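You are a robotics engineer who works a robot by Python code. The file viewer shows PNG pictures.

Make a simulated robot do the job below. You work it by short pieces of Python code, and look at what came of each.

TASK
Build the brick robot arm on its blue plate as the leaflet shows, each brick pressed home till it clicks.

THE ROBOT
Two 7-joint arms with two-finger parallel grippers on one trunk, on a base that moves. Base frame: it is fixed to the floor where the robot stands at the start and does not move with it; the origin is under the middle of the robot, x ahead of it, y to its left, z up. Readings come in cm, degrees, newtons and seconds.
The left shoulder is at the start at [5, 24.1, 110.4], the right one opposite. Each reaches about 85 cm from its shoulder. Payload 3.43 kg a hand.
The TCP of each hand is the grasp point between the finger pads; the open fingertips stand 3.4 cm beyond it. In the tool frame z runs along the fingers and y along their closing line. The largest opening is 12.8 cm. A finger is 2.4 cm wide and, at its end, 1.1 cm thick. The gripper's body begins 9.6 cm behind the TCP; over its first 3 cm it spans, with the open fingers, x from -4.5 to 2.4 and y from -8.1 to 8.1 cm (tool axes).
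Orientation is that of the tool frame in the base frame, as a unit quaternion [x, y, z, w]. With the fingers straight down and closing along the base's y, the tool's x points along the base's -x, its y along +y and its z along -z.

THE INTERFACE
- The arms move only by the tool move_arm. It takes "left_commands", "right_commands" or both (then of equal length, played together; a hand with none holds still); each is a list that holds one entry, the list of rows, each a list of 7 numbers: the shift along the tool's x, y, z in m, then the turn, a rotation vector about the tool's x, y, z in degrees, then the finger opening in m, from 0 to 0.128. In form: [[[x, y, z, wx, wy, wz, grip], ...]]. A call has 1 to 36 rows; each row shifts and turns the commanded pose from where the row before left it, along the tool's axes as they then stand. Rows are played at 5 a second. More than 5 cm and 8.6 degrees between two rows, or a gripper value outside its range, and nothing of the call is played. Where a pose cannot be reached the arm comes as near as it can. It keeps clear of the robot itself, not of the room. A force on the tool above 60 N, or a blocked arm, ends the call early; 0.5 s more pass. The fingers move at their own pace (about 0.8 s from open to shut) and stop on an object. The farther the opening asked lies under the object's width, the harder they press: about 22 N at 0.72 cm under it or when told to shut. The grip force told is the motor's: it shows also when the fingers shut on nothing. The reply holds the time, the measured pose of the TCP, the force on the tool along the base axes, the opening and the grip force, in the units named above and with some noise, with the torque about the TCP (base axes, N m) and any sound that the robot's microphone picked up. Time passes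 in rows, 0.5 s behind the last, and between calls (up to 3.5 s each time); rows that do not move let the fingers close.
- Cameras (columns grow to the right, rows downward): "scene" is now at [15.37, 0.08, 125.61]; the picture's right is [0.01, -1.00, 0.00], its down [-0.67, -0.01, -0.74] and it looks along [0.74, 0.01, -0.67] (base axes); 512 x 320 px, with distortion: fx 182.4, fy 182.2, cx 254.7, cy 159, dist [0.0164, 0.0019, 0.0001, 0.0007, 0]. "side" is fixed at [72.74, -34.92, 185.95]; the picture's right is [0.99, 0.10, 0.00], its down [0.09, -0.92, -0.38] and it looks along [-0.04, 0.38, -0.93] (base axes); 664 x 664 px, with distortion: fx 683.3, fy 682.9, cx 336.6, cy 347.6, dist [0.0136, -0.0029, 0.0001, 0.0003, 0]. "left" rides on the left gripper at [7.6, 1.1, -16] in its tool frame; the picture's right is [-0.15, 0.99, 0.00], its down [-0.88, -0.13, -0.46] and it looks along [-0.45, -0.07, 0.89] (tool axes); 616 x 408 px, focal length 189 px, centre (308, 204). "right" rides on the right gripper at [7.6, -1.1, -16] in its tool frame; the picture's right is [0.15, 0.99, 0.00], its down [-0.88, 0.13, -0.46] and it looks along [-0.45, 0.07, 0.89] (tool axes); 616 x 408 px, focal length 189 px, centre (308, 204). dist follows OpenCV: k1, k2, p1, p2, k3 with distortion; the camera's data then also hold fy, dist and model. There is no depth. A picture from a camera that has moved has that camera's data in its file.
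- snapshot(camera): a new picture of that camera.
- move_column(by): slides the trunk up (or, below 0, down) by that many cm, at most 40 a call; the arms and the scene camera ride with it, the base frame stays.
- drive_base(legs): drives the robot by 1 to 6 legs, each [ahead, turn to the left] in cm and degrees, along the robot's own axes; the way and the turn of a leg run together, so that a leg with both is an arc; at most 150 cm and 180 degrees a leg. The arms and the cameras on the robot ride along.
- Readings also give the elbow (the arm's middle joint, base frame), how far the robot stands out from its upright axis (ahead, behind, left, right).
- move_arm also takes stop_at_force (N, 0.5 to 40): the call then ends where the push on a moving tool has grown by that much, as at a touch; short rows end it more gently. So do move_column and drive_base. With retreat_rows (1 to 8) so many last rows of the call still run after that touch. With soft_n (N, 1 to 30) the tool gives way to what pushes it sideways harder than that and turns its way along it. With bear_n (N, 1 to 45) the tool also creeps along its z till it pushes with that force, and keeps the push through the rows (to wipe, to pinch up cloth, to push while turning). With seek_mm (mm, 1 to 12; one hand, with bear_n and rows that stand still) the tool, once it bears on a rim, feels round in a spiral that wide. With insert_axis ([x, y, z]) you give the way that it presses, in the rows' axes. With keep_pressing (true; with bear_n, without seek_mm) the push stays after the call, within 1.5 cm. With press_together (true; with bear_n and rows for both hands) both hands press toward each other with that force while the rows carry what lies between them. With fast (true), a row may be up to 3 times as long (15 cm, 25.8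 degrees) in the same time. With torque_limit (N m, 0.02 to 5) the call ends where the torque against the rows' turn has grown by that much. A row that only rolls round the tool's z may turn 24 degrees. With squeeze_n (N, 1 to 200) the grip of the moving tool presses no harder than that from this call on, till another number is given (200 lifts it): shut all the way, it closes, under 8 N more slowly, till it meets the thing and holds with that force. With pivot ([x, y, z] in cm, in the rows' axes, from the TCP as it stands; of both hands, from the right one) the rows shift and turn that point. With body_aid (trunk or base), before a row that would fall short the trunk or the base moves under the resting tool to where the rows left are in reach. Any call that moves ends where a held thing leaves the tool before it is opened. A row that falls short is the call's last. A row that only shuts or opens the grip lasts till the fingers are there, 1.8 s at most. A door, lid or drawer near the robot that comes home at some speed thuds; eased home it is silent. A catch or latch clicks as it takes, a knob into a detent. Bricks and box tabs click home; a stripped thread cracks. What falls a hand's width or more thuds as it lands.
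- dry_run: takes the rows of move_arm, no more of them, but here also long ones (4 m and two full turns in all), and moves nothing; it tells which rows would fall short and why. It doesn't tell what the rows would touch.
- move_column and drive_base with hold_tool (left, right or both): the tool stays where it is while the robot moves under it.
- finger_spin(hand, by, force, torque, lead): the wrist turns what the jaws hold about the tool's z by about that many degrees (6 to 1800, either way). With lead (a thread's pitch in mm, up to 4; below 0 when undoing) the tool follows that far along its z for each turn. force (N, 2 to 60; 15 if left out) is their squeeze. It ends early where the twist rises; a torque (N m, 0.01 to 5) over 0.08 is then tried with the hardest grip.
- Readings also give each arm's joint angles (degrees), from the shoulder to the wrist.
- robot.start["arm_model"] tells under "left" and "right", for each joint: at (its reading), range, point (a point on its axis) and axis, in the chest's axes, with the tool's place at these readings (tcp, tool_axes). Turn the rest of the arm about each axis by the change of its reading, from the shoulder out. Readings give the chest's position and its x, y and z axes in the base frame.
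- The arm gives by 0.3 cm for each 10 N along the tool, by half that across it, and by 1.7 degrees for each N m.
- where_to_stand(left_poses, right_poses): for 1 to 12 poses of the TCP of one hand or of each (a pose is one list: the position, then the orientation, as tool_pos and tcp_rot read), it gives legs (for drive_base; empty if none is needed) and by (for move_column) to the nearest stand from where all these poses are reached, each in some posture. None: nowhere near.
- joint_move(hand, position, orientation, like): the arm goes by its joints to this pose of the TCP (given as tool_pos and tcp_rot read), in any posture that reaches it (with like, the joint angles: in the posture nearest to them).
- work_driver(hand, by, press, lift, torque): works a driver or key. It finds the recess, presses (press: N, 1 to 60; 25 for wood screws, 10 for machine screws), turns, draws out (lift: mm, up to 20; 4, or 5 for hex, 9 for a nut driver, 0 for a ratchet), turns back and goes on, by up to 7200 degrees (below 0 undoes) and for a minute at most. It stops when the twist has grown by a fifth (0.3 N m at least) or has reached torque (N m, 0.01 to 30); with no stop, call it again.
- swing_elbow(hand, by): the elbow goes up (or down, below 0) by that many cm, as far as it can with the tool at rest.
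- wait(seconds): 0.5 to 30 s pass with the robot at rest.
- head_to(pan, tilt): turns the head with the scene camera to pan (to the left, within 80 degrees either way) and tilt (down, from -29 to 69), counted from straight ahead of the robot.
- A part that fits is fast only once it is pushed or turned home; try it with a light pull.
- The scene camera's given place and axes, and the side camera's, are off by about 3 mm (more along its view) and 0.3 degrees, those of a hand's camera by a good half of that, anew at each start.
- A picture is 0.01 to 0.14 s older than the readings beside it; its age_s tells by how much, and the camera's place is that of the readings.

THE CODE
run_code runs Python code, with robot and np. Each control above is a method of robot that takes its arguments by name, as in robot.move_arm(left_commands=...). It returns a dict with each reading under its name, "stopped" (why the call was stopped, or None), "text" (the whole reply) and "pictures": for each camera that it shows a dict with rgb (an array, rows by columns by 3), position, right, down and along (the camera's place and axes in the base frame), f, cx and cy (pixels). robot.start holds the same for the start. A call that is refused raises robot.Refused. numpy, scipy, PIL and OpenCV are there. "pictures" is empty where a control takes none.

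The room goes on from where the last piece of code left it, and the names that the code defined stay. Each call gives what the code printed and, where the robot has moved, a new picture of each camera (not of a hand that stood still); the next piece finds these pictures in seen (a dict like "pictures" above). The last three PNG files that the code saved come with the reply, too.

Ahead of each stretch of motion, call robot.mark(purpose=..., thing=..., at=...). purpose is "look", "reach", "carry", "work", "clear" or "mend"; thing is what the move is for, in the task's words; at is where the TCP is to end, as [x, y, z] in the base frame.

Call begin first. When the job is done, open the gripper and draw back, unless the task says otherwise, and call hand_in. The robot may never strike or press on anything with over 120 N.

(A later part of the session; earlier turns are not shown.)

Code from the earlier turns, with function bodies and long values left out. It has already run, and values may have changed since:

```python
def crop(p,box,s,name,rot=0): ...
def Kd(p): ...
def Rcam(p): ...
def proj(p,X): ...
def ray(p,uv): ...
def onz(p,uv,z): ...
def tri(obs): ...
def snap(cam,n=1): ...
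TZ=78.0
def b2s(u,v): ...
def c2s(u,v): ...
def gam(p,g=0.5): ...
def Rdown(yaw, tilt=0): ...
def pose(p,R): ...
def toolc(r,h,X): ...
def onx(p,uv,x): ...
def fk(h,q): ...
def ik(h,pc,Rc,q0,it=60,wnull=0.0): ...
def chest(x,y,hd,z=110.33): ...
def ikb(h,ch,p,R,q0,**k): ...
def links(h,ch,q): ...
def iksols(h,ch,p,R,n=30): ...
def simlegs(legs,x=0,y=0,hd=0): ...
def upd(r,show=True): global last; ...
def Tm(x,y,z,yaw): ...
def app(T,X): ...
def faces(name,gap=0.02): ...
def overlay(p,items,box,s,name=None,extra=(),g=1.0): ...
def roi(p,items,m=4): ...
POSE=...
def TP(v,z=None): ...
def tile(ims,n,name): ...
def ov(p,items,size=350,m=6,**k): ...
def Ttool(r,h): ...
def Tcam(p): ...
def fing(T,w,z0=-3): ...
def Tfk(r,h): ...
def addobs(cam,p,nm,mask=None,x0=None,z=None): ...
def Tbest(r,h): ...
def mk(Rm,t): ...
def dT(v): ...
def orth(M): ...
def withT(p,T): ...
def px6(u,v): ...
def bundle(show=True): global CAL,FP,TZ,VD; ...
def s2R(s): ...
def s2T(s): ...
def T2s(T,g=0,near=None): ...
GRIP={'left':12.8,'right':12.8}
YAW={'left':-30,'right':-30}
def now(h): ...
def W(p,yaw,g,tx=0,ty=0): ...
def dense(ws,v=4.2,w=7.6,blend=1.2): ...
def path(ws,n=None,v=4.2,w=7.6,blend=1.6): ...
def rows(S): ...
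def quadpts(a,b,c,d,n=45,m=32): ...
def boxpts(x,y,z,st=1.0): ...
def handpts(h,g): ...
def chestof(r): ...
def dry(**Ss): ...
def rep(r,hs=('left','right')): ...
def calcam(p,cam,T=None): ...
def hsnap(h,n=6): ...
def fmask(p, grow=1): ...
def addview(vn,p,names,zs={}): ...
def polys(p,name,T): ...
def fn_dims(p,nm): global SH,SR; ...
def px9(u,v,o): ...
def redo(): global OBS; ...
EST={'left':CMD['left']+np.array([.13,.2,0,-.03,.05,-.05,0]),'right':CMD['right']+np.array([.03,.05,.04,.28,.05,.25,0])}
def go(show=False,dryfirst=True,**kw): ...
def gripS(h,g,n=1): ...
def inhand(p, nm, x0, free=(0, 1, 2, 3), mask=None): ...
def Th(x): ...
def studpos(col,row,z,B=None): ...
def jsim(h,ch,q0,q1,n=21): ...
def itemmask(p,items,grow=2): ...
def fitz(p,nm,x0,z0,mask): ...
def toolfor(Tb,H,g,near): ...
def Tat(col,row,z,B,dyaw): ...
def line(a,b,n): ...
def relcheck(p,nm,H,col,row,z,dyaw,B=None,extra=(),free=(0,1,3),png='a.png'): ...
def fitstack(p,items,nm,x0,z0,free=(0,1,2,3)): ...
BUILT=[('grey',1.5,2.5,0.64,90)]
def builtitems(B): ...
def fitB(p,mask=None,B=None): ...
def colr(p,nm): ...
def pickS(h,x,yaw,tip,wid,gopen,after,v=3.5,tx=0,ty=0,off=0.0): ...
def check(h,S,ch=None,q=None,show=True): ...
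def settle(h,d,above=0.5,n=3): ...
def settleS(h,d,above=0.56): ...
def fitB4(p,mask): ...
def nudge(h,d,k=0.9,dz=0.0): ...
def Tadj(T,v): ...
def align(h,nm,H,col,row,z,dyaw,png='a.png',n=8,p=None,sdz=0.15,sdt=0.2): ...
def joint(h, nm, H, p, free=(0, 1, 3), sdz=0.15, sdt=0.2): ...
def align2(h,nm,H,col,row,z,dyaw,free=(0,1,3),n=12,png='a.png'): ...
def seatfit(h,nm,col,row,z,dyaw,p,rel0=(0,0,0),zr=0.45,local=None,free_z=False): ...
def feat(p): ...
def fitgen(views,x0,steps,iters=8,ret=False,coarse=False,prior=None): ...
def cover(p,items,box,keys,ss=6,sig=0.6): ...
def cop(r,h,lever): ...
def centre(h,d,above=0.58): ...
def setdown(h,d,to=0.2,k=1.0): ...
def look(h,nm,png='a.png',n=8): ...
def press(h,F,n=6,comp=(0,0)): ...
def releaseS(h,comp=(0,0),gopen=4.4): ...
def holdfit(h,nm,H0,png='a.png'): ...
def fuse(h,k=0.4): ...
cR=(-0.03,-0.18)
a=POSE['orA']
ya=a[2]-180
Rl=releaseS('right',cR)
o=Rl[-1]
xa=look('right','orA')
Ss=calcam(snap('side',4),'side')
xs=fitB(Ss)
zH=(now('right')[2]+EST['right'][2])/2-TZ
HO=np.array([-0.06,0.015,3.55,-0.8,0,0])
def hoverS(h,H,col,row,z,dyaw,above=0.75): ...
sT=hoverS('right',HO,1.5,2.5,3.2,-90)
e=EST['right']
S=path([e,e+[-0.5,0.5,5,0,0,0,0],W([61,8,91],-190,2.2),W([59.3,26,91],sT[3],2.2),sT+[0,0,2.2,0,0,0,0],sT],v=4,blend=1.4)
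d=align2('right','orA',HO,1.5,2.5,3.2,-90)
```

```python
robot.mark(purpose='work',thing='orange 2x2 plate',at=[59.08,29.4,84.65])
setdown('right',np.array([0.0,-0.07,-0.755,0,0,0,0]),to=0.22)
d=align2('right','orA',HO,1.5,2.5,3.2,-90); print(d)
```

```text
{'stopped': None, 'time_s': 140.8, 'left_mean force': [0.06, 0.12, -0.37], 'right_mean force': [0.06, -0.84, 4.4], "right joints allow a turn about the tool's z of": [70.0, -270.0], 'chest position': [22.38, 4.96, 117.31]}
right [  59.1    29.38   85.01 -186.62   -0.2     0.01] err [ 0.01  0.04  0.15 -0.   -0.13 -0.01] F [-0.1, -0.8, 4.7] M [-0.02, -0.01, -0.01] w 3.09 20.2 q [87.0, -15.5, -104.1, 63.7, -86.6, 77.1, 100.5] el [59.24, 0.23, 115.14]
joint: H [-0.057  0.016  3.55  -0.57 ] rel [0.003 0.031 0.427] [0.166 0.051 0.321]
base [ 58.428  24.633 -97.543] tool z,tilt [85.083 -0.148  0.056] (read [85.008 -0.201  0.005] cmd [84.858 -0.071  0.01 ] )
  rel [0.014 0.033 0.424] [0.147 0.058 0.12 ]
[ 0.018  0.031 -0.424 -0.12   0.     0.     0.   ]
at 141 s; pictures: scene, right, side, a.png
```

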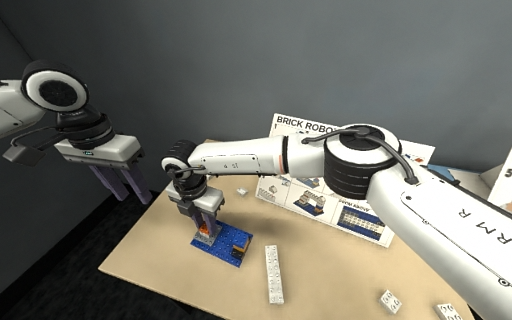

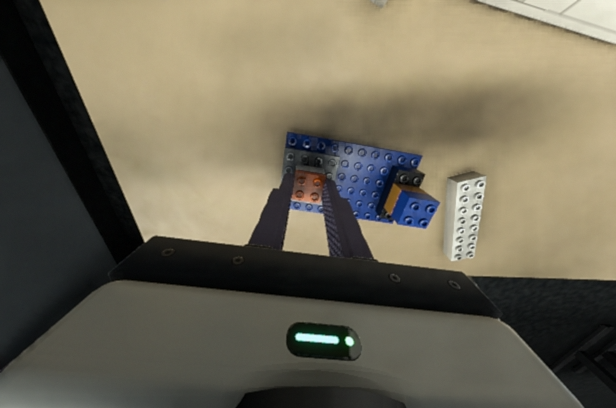

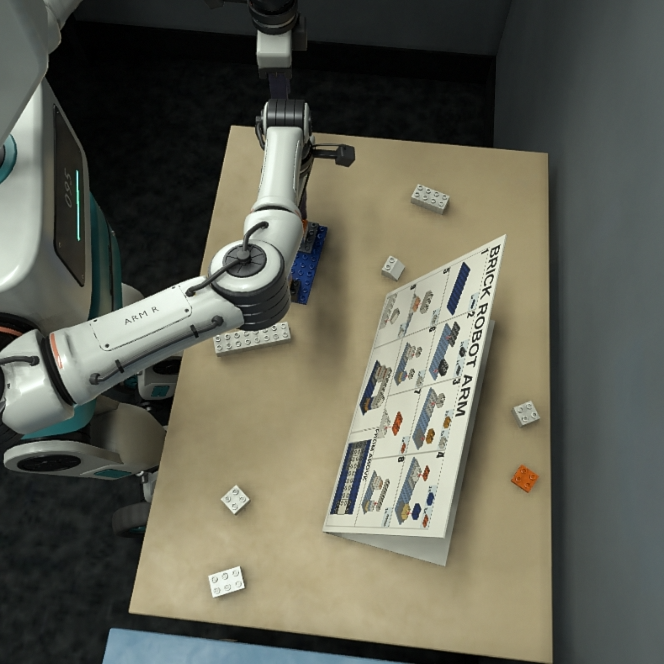

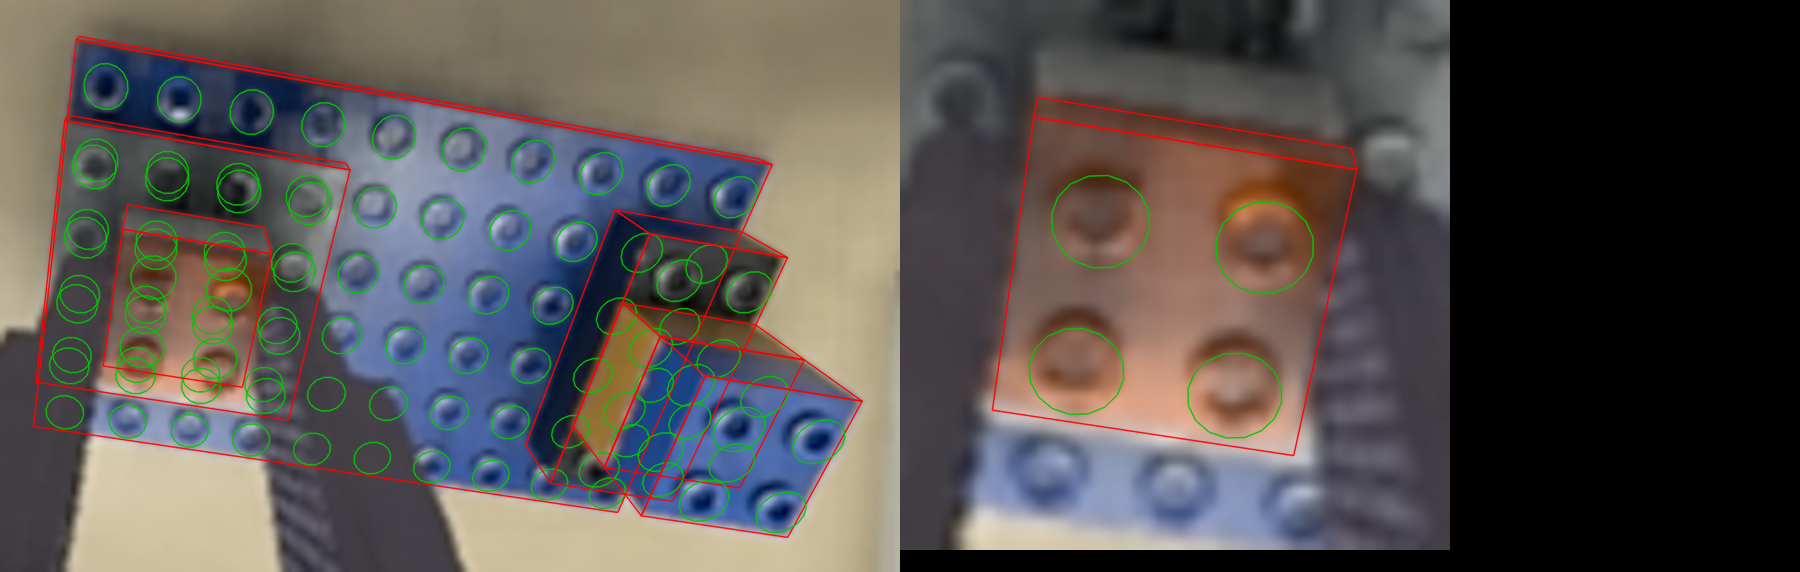

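```python
cR=(-0.01,-0.18)
r=press('right',29,6,cR)
d=align2('right','orA',HO,1.5,2.5,3.2,-90); print(d)
```

```text
{'stopped': None, 'time_s': 142.2, 'left_mean force': [0.09, -0.42, 0.19], 'right_mean force': [0.31, -0.48, 28.0], "right joints allow a turn about the tool's z of": [70.0, -270.0], 'chest position': [22.29, 4.84, 117.46], 'heard': 'click'}
right [  59.15   29.34   84.78 -186.87    0.25    0.21] err [ 0.07  0.18 -0.08 -0.25  0.32  0.2 ] F [-0.2, -1.4, 28.2] M [0.01, -0.02, -0.08] w 3.09 20.2 q [86.6, -15.3, -104.4, 63.8, -87.1, 76.3, 100.8] el [59.18, -0.25, 114.86]
HEARD click cop [0.099 0.234]
joint: H [-0.102  0.015  3.55  -1.232] rel [0.047 0.019 0.046] [-0.159  0.139 -0.588]
base [ 58.483  24.594 -97.498] tool z,tilt [84.701  0.128  0.128] (read [84.782  0.245  0.208] cmd [83.457 -0.071  0.01 ] )
  rel [0.004 0.019 0.042] [-0.129  0.127 -0.174]
[ 0.007  0.018 -0.042  0.174  0.     0.     0.   ]
at 142 s; pictures: scene, right, side, a.png
```

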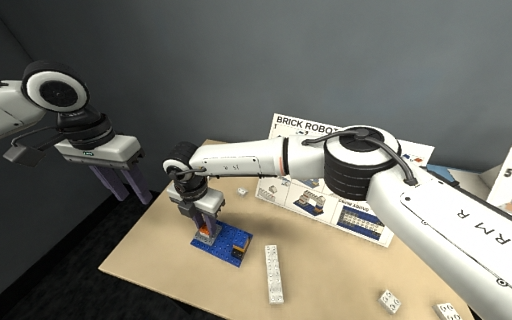

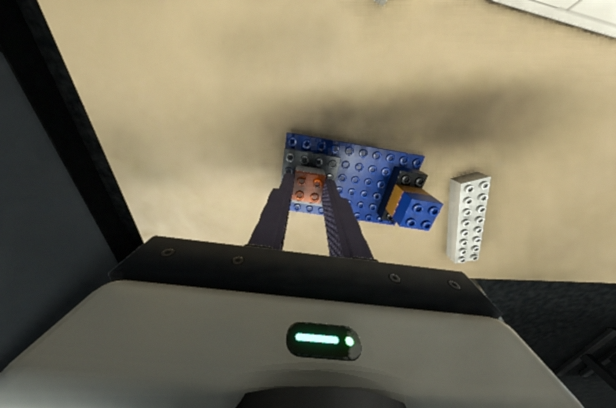

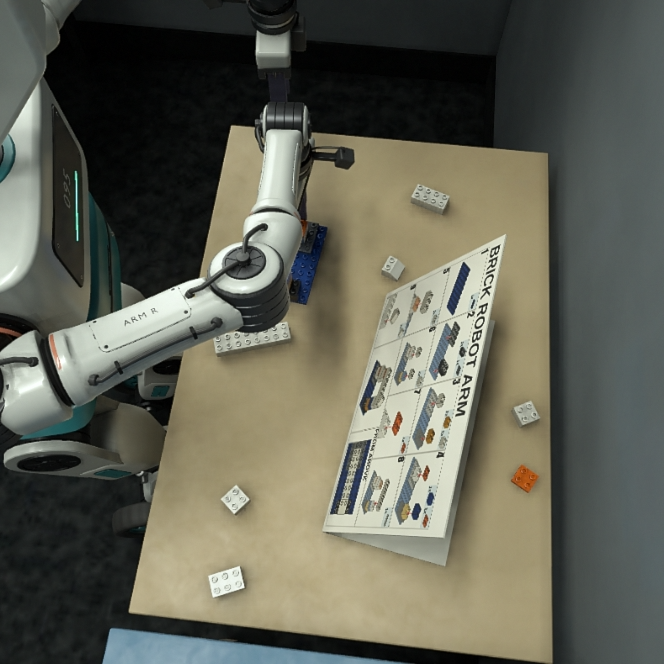

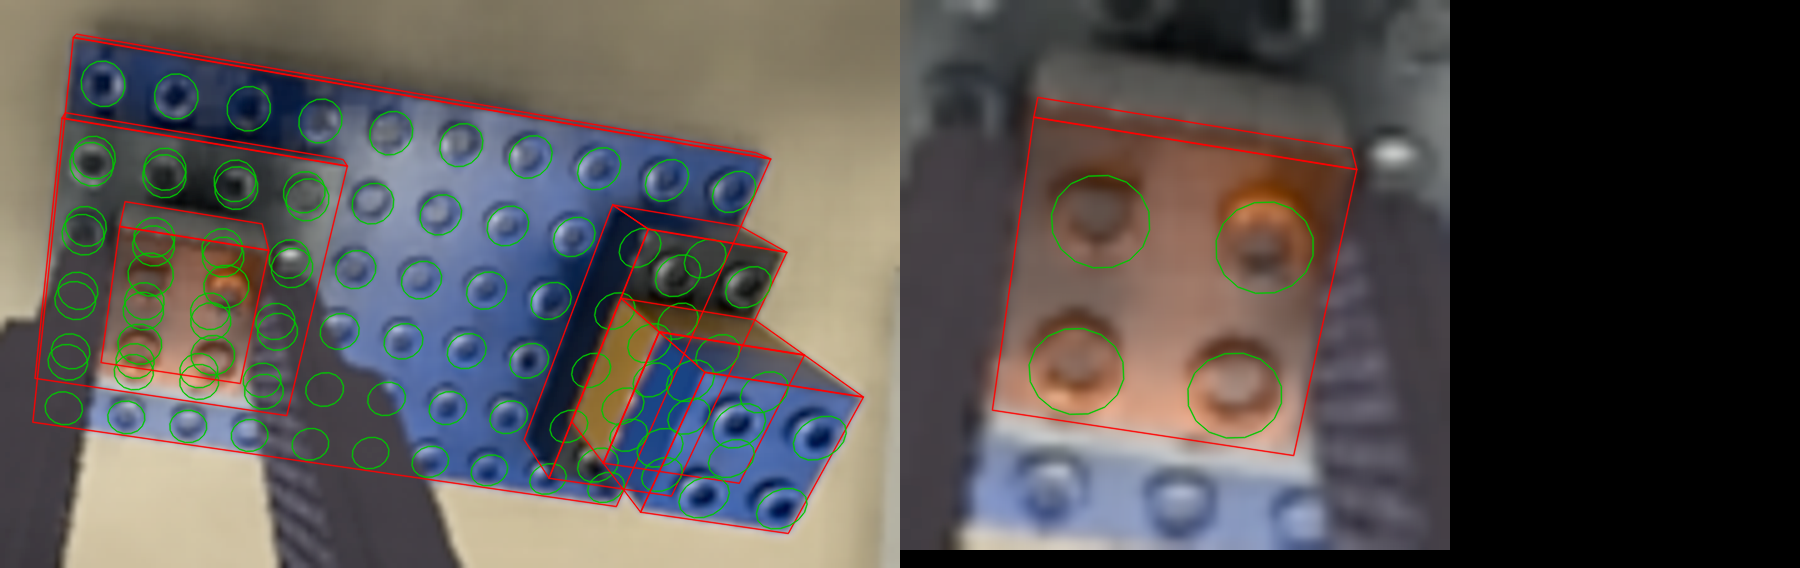

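```python
BUILT.append(('orA',1.5,2.5,3.2,-90))
a=POSE['w23']; ya=a[2]-180; u=np.array([np.cos(np.radians(ya)),np.sin(np.radians(ya))]); gp=np.array(a[:2])-0.8*u
robot.mark(purpose='reach',thing='white 2x3 brick',at=[float(gp[0]),float(gp[1]),TZ+4.3])
Rl=releaseS('right',cR); o=Rl[-1]
S=np.vstack([Rl[:-1],path([o,W([59.3,28,91],o[3],4.6),W([60,5,91],-178,4.8),W([60,-20,89],-165,4.8),W([gp[0],gp[1],87.5],ya,4.8),W([gp[0],gp[1],TZ+3.4+3],ya,4.8)],v=4.4,blend=1.4)])
eL=EST['left']; SL=path([eL,W([50,54,99],15,5.2)],v=2)
check('right',S); check('left',SL); r=go(right=S,left=SL); fuse('right'); fuse('left')
xa=look('right','w23')
Ss=calcam(snap('side',4),'side'); xs=fitB(Ss); print('side',xs); ov(Ss,builtitems(xs),700,name='b.png');
```

```text
right rows 23 clr [ 5.  36.7  2.1 20.9] err 0.01 mg 7 q [  99.  108. -119.  132. -106.   77.   19.] el [ 34. -48. 115.]
left rows 8 clr [32.4 46.4 17.3 44. ] err 0.00 mg 11 q [  77.   78.  -66.  110.   91. -102.   32.] el [ 21.  60. 116.]
{'stopped': None, 'time_s': 147.3, "left joints allow a turn about the tool's z of": [200.0, -140.0], "right joints allow a turn about the tool's z of": [150.0, -190.0], 'chest position': [22.48, 4.89, 117.35]}
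left [50.1  53.91 98.9  15.02 -0.14 -0.35] err [ 0.1  -0.09 -0.1   0.02 -0.14 -0.35] F [-0.1, -0.4, -0.4] M [-0.04, -0.03, -0.03] w 5.18 0.0 q [76.1, 78.2, -64.7, 110.5, 91.2, -101.7, 32.0] el [21.2, 60.51, 116.38]
right [  56.78  -30.54   84.29 -157.14    0.09   -0.01] err [ 0.12 -0.08 -0.02  0.2   0.09 -0.01] F [0.1, -0.6, 0.3] M [0.0, -0.01, 0.01] w 4.7 0.0 q [97.2, 108.0, -117.4, 131.8, -105.6, 76.4, 18.2] el [33.65, -48.4, 115.36]
w23 [ 55.945 -30.73   22.481] prior [ 55.926 -30.777  22.653] freez [ 55.944 -30.732  22.404  77.904]
read-cmd [ 0.07  -0.045]
side [ 58.454  24.551 -97.289]
at 147 s; pictures: scene, right, left, side, a.png, b.png
```

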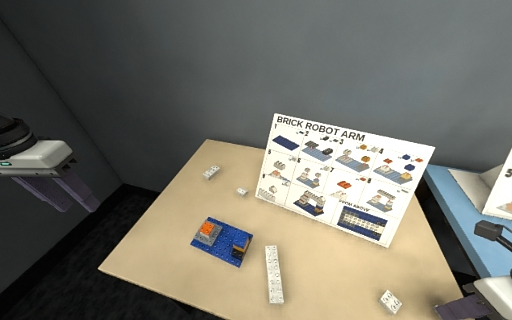

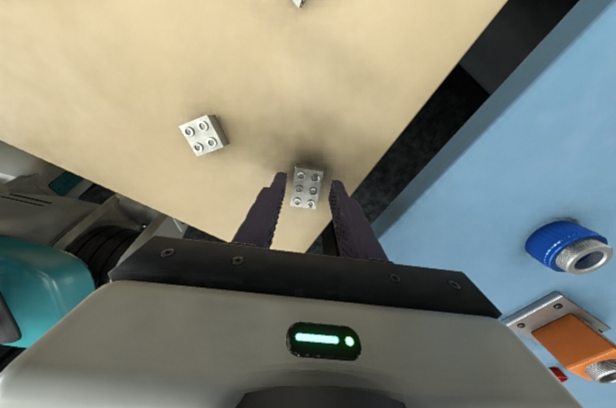

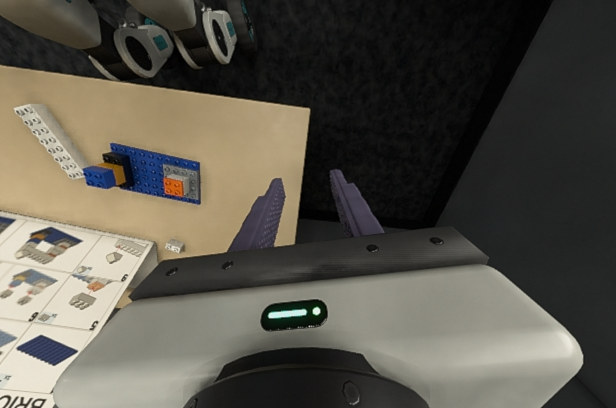

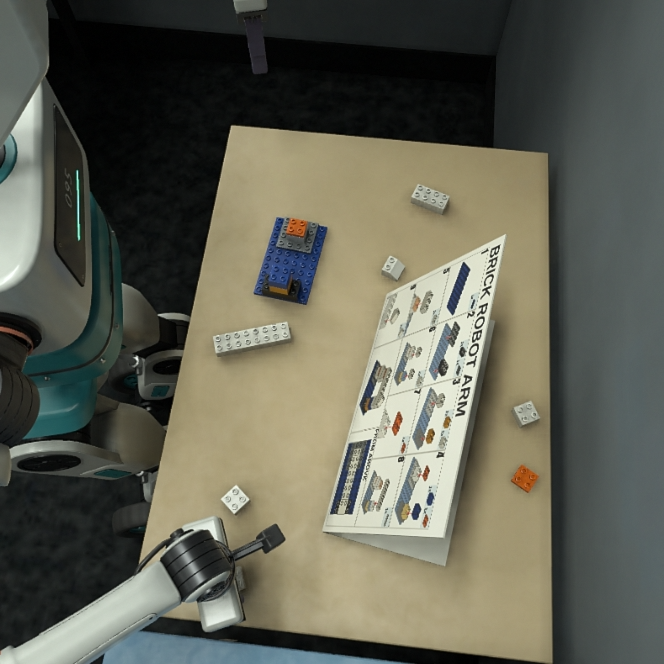

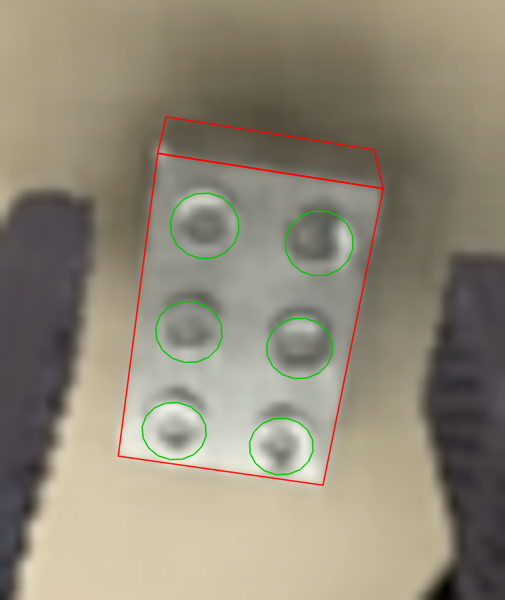

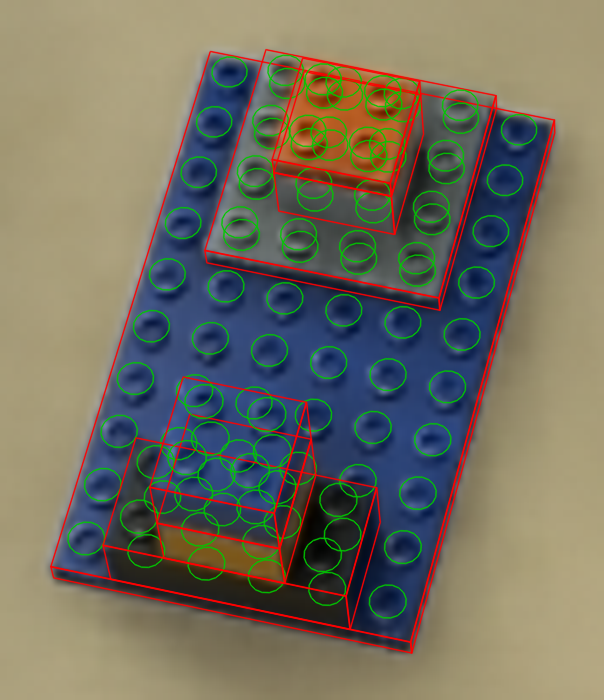

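```python
POSE['base']=[58.44,24.6,-97.35]
S=pickS('right',xa,xa[2]-180,0.75,3.2,4.6,[],off=-0.8); r=go(right=S); fuse('right')
zH=(now('right')[2]+EST['right'][2])/2-TZ; print(zH)
H3=holdfit('right','w23',[-0.8,0.015,zH,0.2,0,0])
```

```text
{'stopped': None, 'time_s': 149.1, 'left_mean force': [0.17, -0.53, 0.07], 'right_mean force': [-0.12, -0.03, -0.26], "right joints allow a turn about the tool's z of": [150.0, -190.0], 'chest position': [22.48, 4.89, 117.35]}
right [  56.64  -30.42   81.95 -157.67    0.07   -0.11] err [ 0.02 -0.04 -0.1  -0.03  0.07 -0.11] F [0.4, 0.6, -0.2] M [0.04, 0.01, 0.01] w 3.07 19.7 q [95.0, 105.9, -120.9, 130.4, -108.6, 71.5, 20.4] el [34.78, -48.13, 115.77]
4.0767271833430385
H [-0.764 -0.006  4.077 -0.051  0.     0.   ] freez [-0.687 -0.019  3.904 -0.108  0.     0.   ]
at 149 s; pictures: scene, right, side, a.png
```

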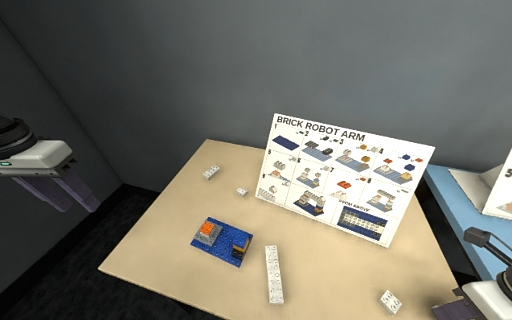

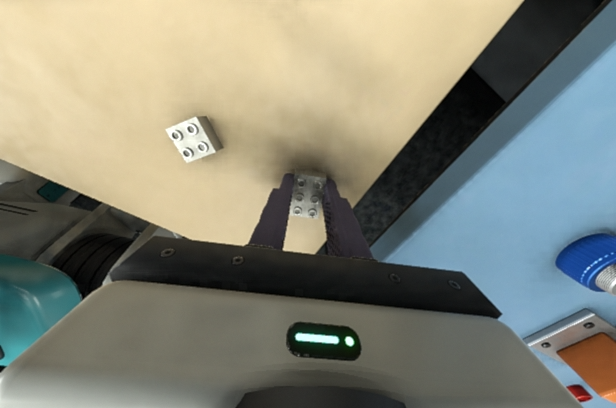

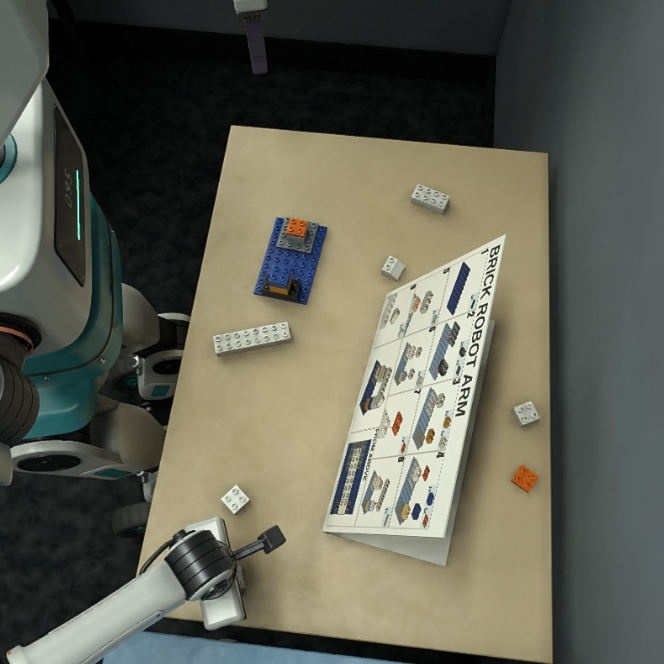

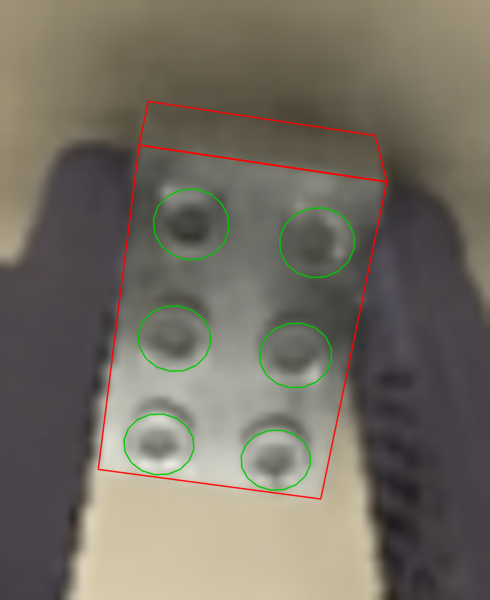

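```python
H3=np.array([-0.755,0.0,4.05,0.05,0,0])
YAW['right']=-120; sT=hoverS('right',H3,2.0,2.5,3.84,0); e=EST['right']; print(sT)
robot.mark(purpose='carry',thing='white 2x3 brick',at=[float(v) for v in sT[:3]-[0,0,.75]])
S=path([e,e+[0.5,0.5,5,0,0,0,0],W([61,-18,90],-145,2.2),W([60,8,91.5],-115,2.2),W([59.3,27,91.5],sT[3],2.2),sT+[0,0,2.2,0,0,0,0],sT],v=4.3,blend=1.4)
check('right',S); r=go(right=S); fuse('right')
d=align2('right','w23',H3,2.0,2.5,3.84,0); print(d)
```

```text
[ 59.049  29.316  86.549 -97.4     0.      0.      2.2  ]
right rows 18 clr [ 6.3 37.3  0.7 20.4] err 0.02 mg 8 q [  89.  -15. -103.   65.  -86.   78.   12.] el [ 59.  -0. 116.]
{'stopped': None, 'time_s': 153.2, "right joints allow a turn about the tool's z of": [160.0, -180.0], 'chest position': [22.47, 4.86, 117.41]}
right [ 59.1   29.32  86.36 -97.66   0.03  -0.01] err [ 0.05  0.   -0.19 -0.26  0.03 -0.01] F [-0.6, -1.0, -0.7] M [0.0, -0.01, -0.01] w 3.07 18.9 q [87.8, -14.8, -102.3, 65.1, -87.0, 78.4, 12.2] el [59.25, -0.02, 115.6]
joint: H [-0.762 -0.008  4.05   0.558] rel [-0.063  0.018  0.502] [ 0.011 -0.042  0.059]
base [ 58.465  24.517 -97.208] tool z,tilt [86.338  0.044  0.009] (read [86.361  0.025 -0.008] cmd [86.474  0.01  -0.003] )
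  rel [-0.087  0.018  0.539] [-0.044  0.009 -0.403]
[-0.029 -0.084 -0.539  0.403  0.     0.     0.   ]
at 153 s; pictures: scene, right, side, a.png
```

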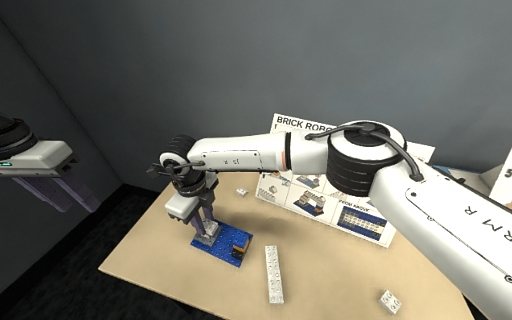

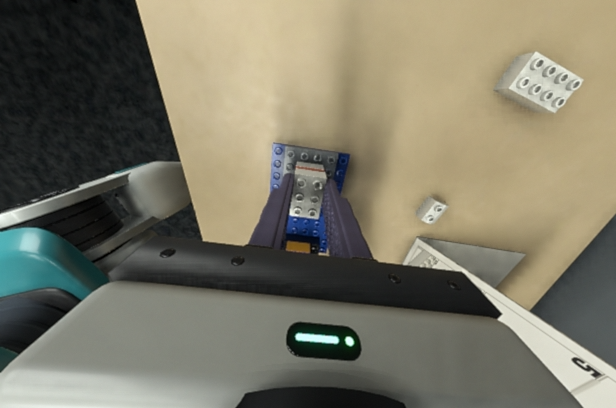

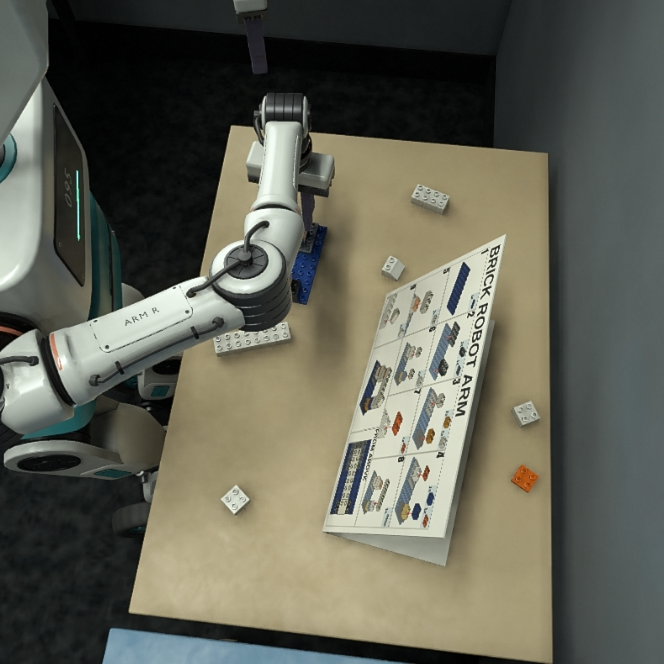

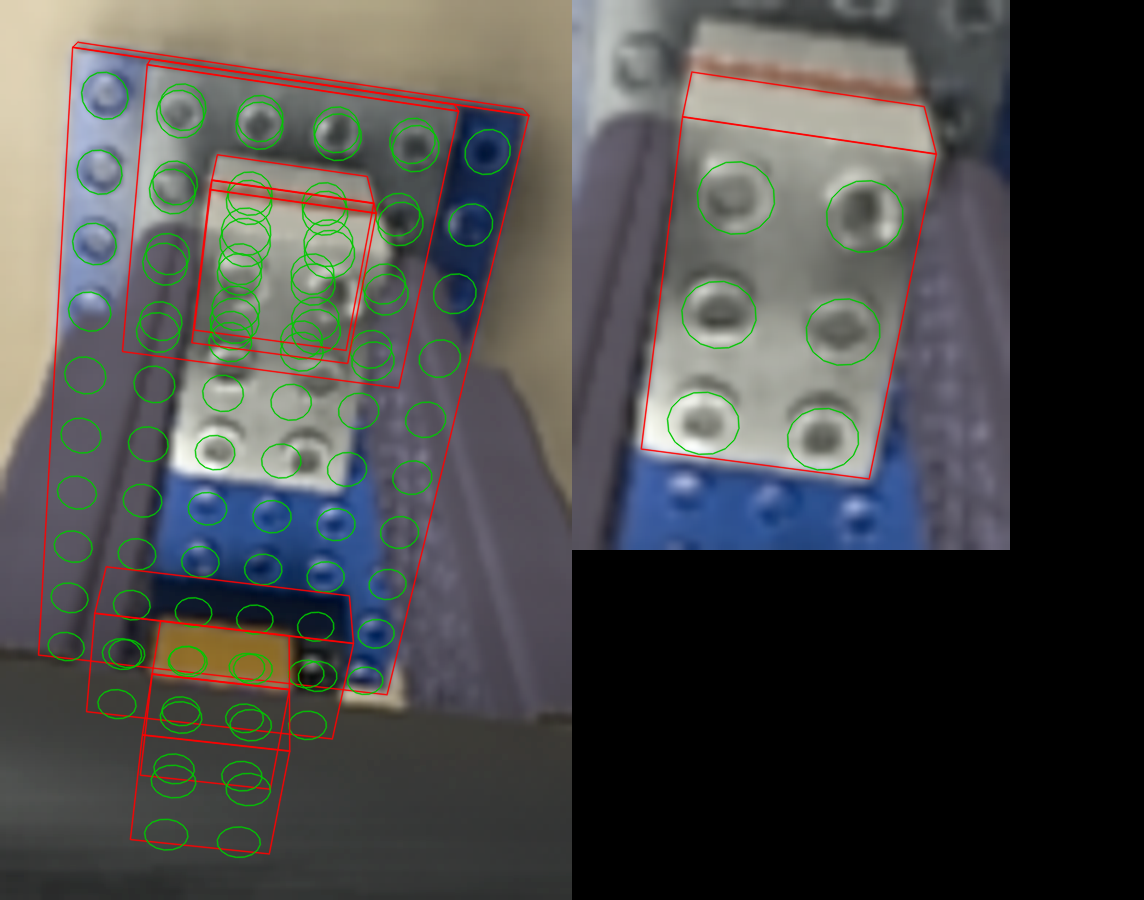

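```python
robot.mark(purpose='work',thing='white 2x3 brick',at=[59.07,29.25,85.8])
setdown('right',np.array([-0.02,-0.06,-0.53,0,0,0,0]),to=0.2)
d=align2('right','w23',H3,2.0,2.5,3.84,0,png=None); print(d)
```

```text
{'stopped': None, 'time_s': 154.3, 'left_mean force': [0.15, 0.75, 0.01], 'right_mean force': [-0.17, 0.08, 3.04], "right joints allow a turn about the tool's z of": [160.0, -180.0], 'chest position': [22.45, 4.85, 117.42]}
right [ 59.1   29.31  86.23 -97.7    0.01  -0.06] err [ 0.05  0.06  0.09 -0.19 -0.   -0.05] F [1.1, 0.0, 3.0] M [-0.09, 0.02, 0.03] w 3.07 19.1 q [87.6, -14.9, -102.4, 64.8, -87.1, 78.4, 12.1] el [59.54, -0.07, 115.73]
joint: H [-0.764 -0.02   4.05   0.364] rel [-0.078 -0.009  0.38 ] [ 0.023 -0.082 -0.157]
base [ 58.474  24.495 -97.091] tool z,tilt [86.183 -0.018 -0.095] (read [86.23   0.009 -0.056] cmd [86.144  0.01  -0.003] )
  rel [-0.097  0.018  0.386] [ 0.017 -0.095 -0.555]
[-0.03  -0.094 -0.386  0.555  0.     0.     0.   ]
at 154 s; pictures: scene, side
```

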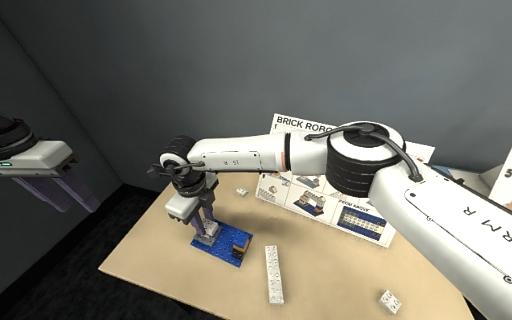

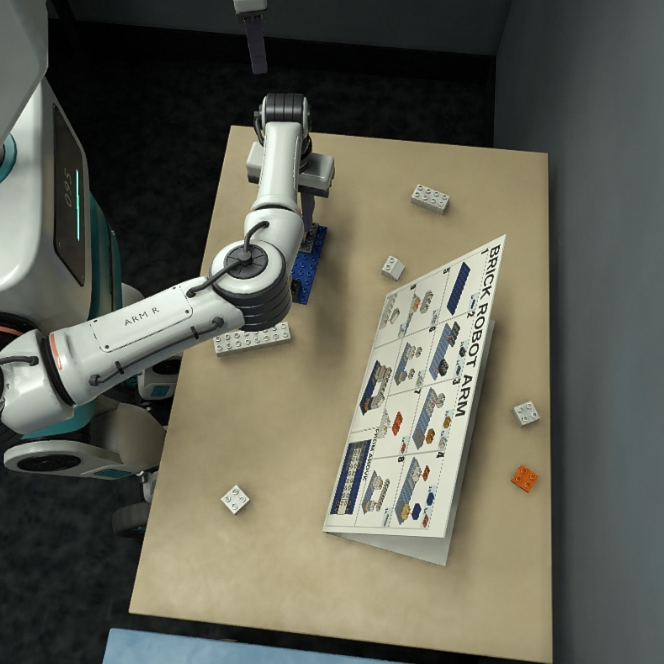

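```python
e=EST['right'].copy(); u=e.copy(); u[2]+=0.25; b=u.copy(); b[:2]+=[-0.015,-0.06]; b[3]+=0.3
r=go(right=np.array([e,u,b,b]))
d=align2('right','w23',H3,2.0,2.5,3.84,0,png=None); print(d)
```

```text
{'stopped': None, 'time_s': 155.0, "right joints allow a turn about the tool's z of": [160.0, -180.0], 'chest position': [22.47, 4.86, 117.41]}
right [ 59.1   29.19  86.36 -97.18   0.     0.02] err [ 0.06 -0.   -0.04  0.03 -0.01  0.03] F [-0.3, -0.2, 0.5] M [-0.01, 0.0, 0.01] w 3.07 19.0 q [87.8, -14.6, -102.3, 65.3, -87.0, 78.4, 11.8] el [59.45, -0.54, 115.98]
joint: H [-0.765 -0.008  4.05   0.539] rel [0.019 0.036 0.517] [-0.096 -0.012  0.428]
base [ 58.461  24.486 -97.089] tool z,tilt [86.317  0.08  -0.027] (read [86.355  0.004  0.022] cmd [86.394  0.01  -0.003] )
  rel [0.006 0.043 0.519] [-0.08  -0.027 -0.04 ]
[-0.042  0.011 -0.519  0.04   0.     0.     0.   ]
at 155 s; pictures: scene, side
```

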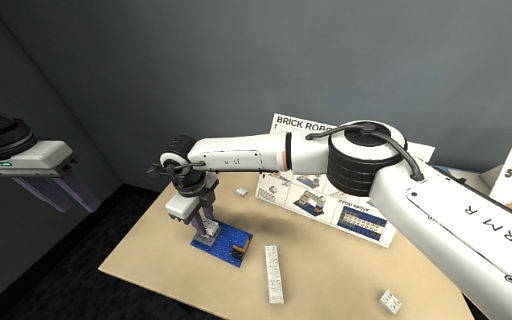

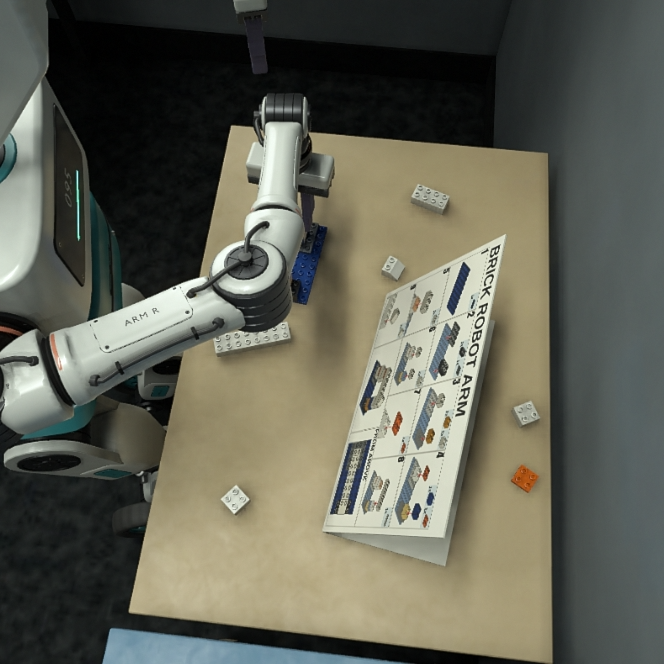

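```python
setdown('right',np.array([-0.035,0.0,-0.52,0,0,0,0]),to=0.2)
d=align2('right','w23',H3,2.0,2.5,3.84,0,png=None); print(d)
```

```text
{'stopped': None, 'time_s': 156.1, 'left_mean force': [0.46, -0.15, 0.01], 'right_mean force': [-0.72, -0.41, 4.71], "right joints allow a turn about the tool's z of": [160.0, -180.0], 'chest position': [22.44, 4.84, 117.42]}
right [ 59.03  29.18  86.23 -97.16  -0.17   0.  ] err [ 0.04 -0.02  0.15  0.05 -0.18  0.  ] F [-0.5, -0.3, 5.0] M [-0.07, -0.05, -0.02] w 3.07 19.3 q [87.7, -14.7, -102.5, 65.4, -87.2, 78.3, 12.0] el [59.53, -0.11, 115.74]
joint: H [-0.763 -0.009  4.05   0.55 ] rel [ 0.04  -0.042  0.413] [0.06  0.007 0.606]
base [ 58.486  24.495 -97.161] tool z,tilt [86.194 -0.083 -0.007] (read [86.227 -0.173  0.001] cmd [86.074  0.01  -0.003] )
  rel [ 0.043 -0.034  0.395] [ 0.083 -0.007  0.056]
[ 0.039  0.039 -0.395 -0.056  0.     0.     0.   ]
at 156 s; pictures: scene, side
```

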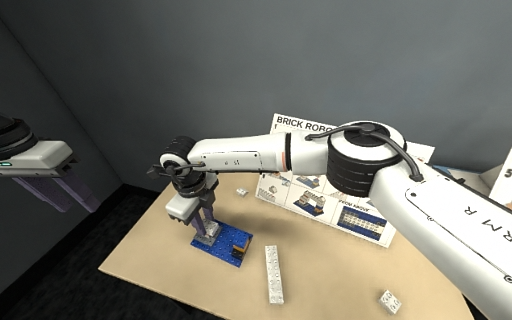

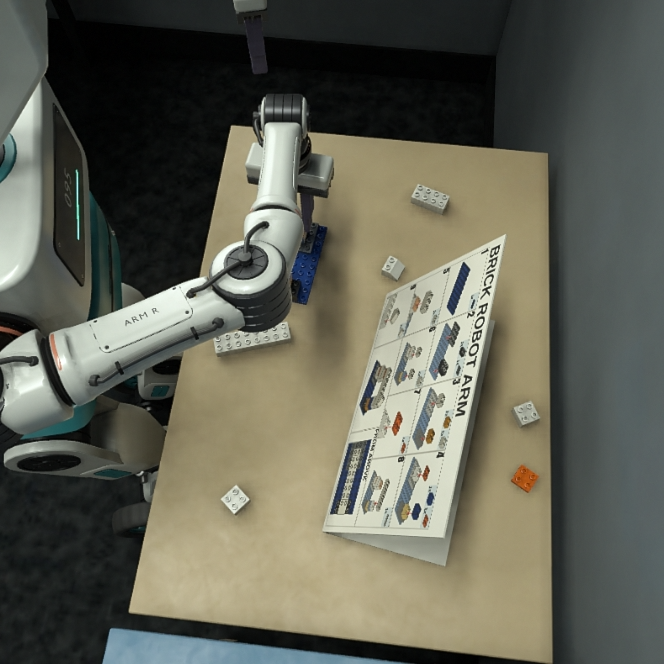

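```python
cR=(-0.01,-0.16)
r=press('right',29,6,cR)
d=align2('right','w23',H3,2.0,2.5,3.84,0,png=None); print(d)
```

```text
{'stopped': None, 'time_s': 157.5, 'left_mean force': [0.29, -0.04, -0.16], 'right_mean force': [0.44, -2.16, 27.21], "right joints allow a turn about the tool's z of": [160.0, -180.0], 'chest position': [22.3, 4.75, 117.43], 'heard': 'click'}
right [ 59.01  29.18  85.73 -97.14  -0.25   0.28] err [ 0.02  0.15 -0.35  0.06 -0.26  0.28] F [-0.1, -1.6, 28.7] M [-0.1, 0.02, 0.02] w 3.07 19.2 q [87.0, -14.7, -102.8, 65.1, -87.7, 77.6, 11.8] el [59.43, -0.22, 115.52]
HEARD click cop [-0.056 -0.125]
joint: H [-0.801 -0.011  4.05   0.724] rel [ 0.042  0.045 -0.121] [0.159 0.147 0.679]
base [ 58.376  24.471 -97.082] tool z,tilt [85.671 -0.132  0.098] (read [85.727 -0.247  0.281] cmd [84.379  0.01  -0.003] )
  rel [-0.008  0.055 -0.129] [ 0.132  0.098 -0.01 ]
[-0.056 -0.001  0.129  0.01   0.     0.     0.   ]
at 158 s; pictures: scene, right, side
```

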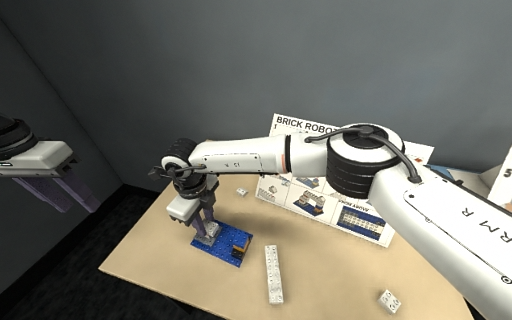

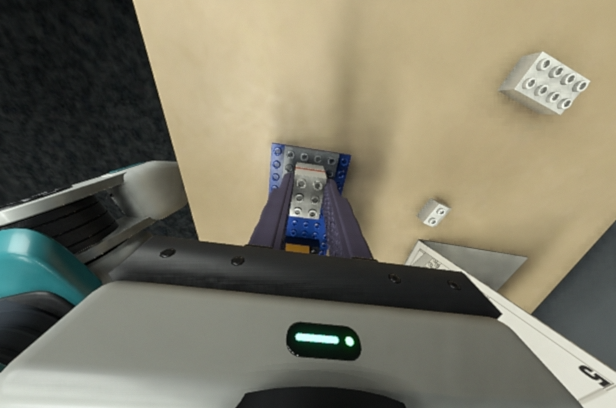

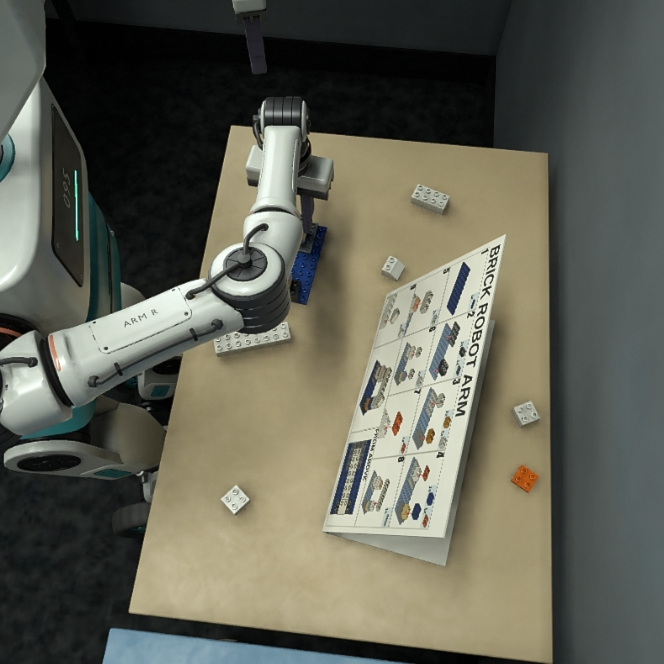

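```python
BUILT.append(('w23',2.0,2.5,3.84,0))
a=POSE['w22b']; ya=a[2]-90
robot.mark(purpose='reach',thing='white 2x2 brick',at=[a[0],a[1],TZ+4.2])
Rl=releaseS('right',cR); o=Rl[-1]
S=np.vstack([Rl[:-1],path([o,W([59.2,28.5,91.5],o[3],4.6),W([59,8,91],-112,4.8),W([57,-14,87.5],ya,4.8),W([a[0],a[1],86],ya,4.8),W([a[0],a[1],TZ+3.4+2.8],ya,4.8)],v=4.4,blend=1.4)])
check('right',S); r=go(right=S); fuse('right')
xa=look('right','w22b')
Ss=calcam(snap('side',4),'side'); xs=fitB(Ss); print('side',xs); ov(Ss,builtitems(xs),700,name='b.png');
```

```text
right rows 20 clr [10.4 40.8  2.8 20.6] err 0.01 mg 2 q [  94.   85. -120.  141. -110.   74.   24.] el [ 46. -46. 117.]
{'stopped': None, 'time_s': 161.9, "right joints allow a turn about the tool's z of": [140.0, -190.0], 'chest position': [22.46, 5.0, 117.5]}
right [  55.26  -18.67   84.27 -129.81   -0.31    0.09] err [-0.07  0.13  0.16  0.21 -0.31  0.09] F [-1.2, 0.5, 0.0] M [0.01, -0.02, -0.02] w 4.77 0.0 q [90.1, 85.3, -115.9, 141.7, -111.1, 74.4, 23.9] el [45.44, -45.82, 116.53]
w22b [ 55.348 -18.637 -39.625] prior [ 55.325 -18.797 -40.013] freez [ 55.43  -18.463 -39.272  78.427]
read-cmd [-0.041  0.078]
side [ 58.395  24.535 -97.224]
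at 162 s; pictures: scene, right, side, a.png, b.png
```

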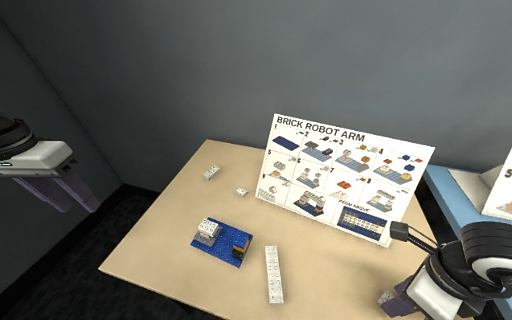

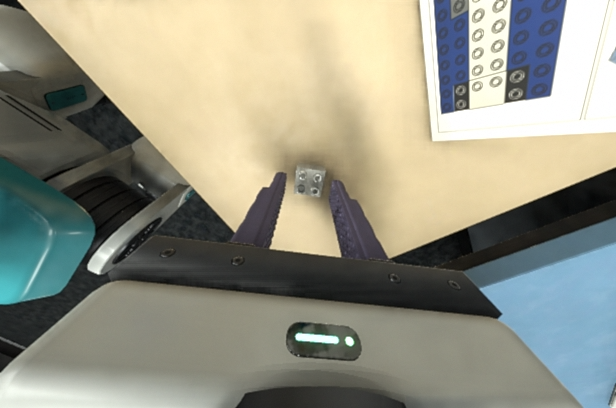

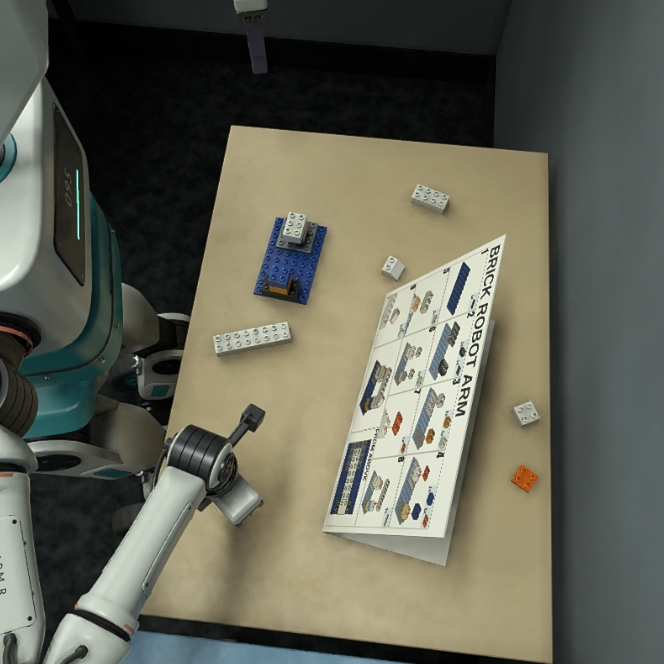

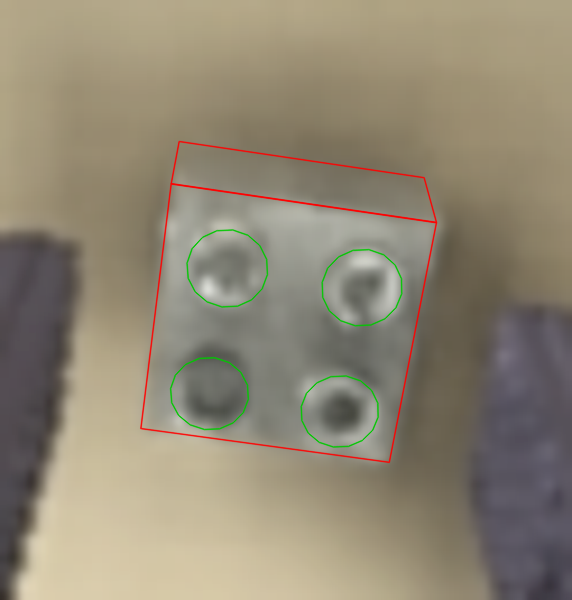

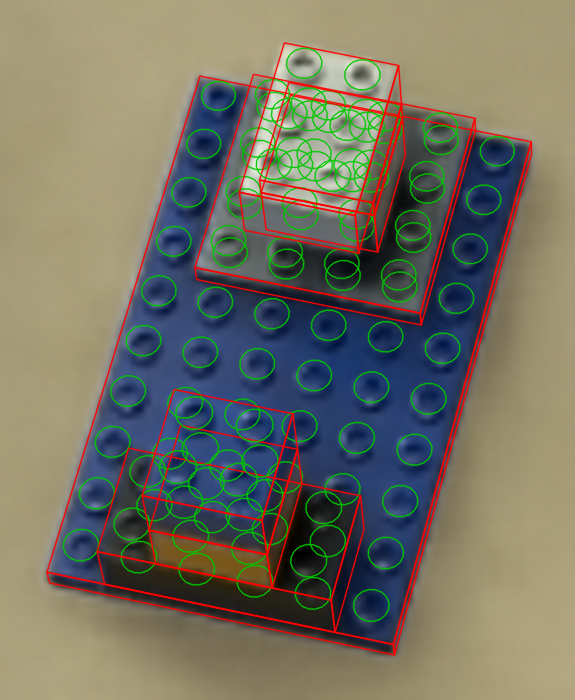

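```python
POSE['base']=[58.39,24.56,-97.2]
xa[:2]-=[0.0,0.04]
S=pickS('right',xa,xa[2]-90,0.75,3.2,4.6,[]); r=go(right=S); fuse('right')
zH=(now('right')[2]+EST['right'][2])/2-TZ; print(zH)
H2b=holdfit('right','w22b',[0,0.01,zH,0.1,0,0])
```

```text
{'stopped': None, 'time_s': 163.6, 'left_mean force': [-0.09, 0.31, 0.11], 'right_mean force': [0.26, -0.16, 0.38], "right joints allow a turn about the tool's z of": [140.0, -200.0], 'chest position': [22.46, 5.0, 117.5]}
right [  55.42  -18.66   82.11 -129.71   -0.03    0.09] err [ 0.03  0.1   0.05  0.04 -0.03  0.09] F [0.3, 0.1, -0.1] M [0.01, 0.0, 0.04] w 3.07 19.8 q [87.0, 83.5, -117.5, 139.3, -114.3, 70.9, 24.5] el [46.12, -45.22, 116.03]
4.185395915056247
H [-0.049 -0.03   4.185 -0.976  0.     0.   ] freez [ 0.063 -0.031  3.957  0.076  0.     0.   ]
at 164 s; pictures: scene, right, side, a.png
```

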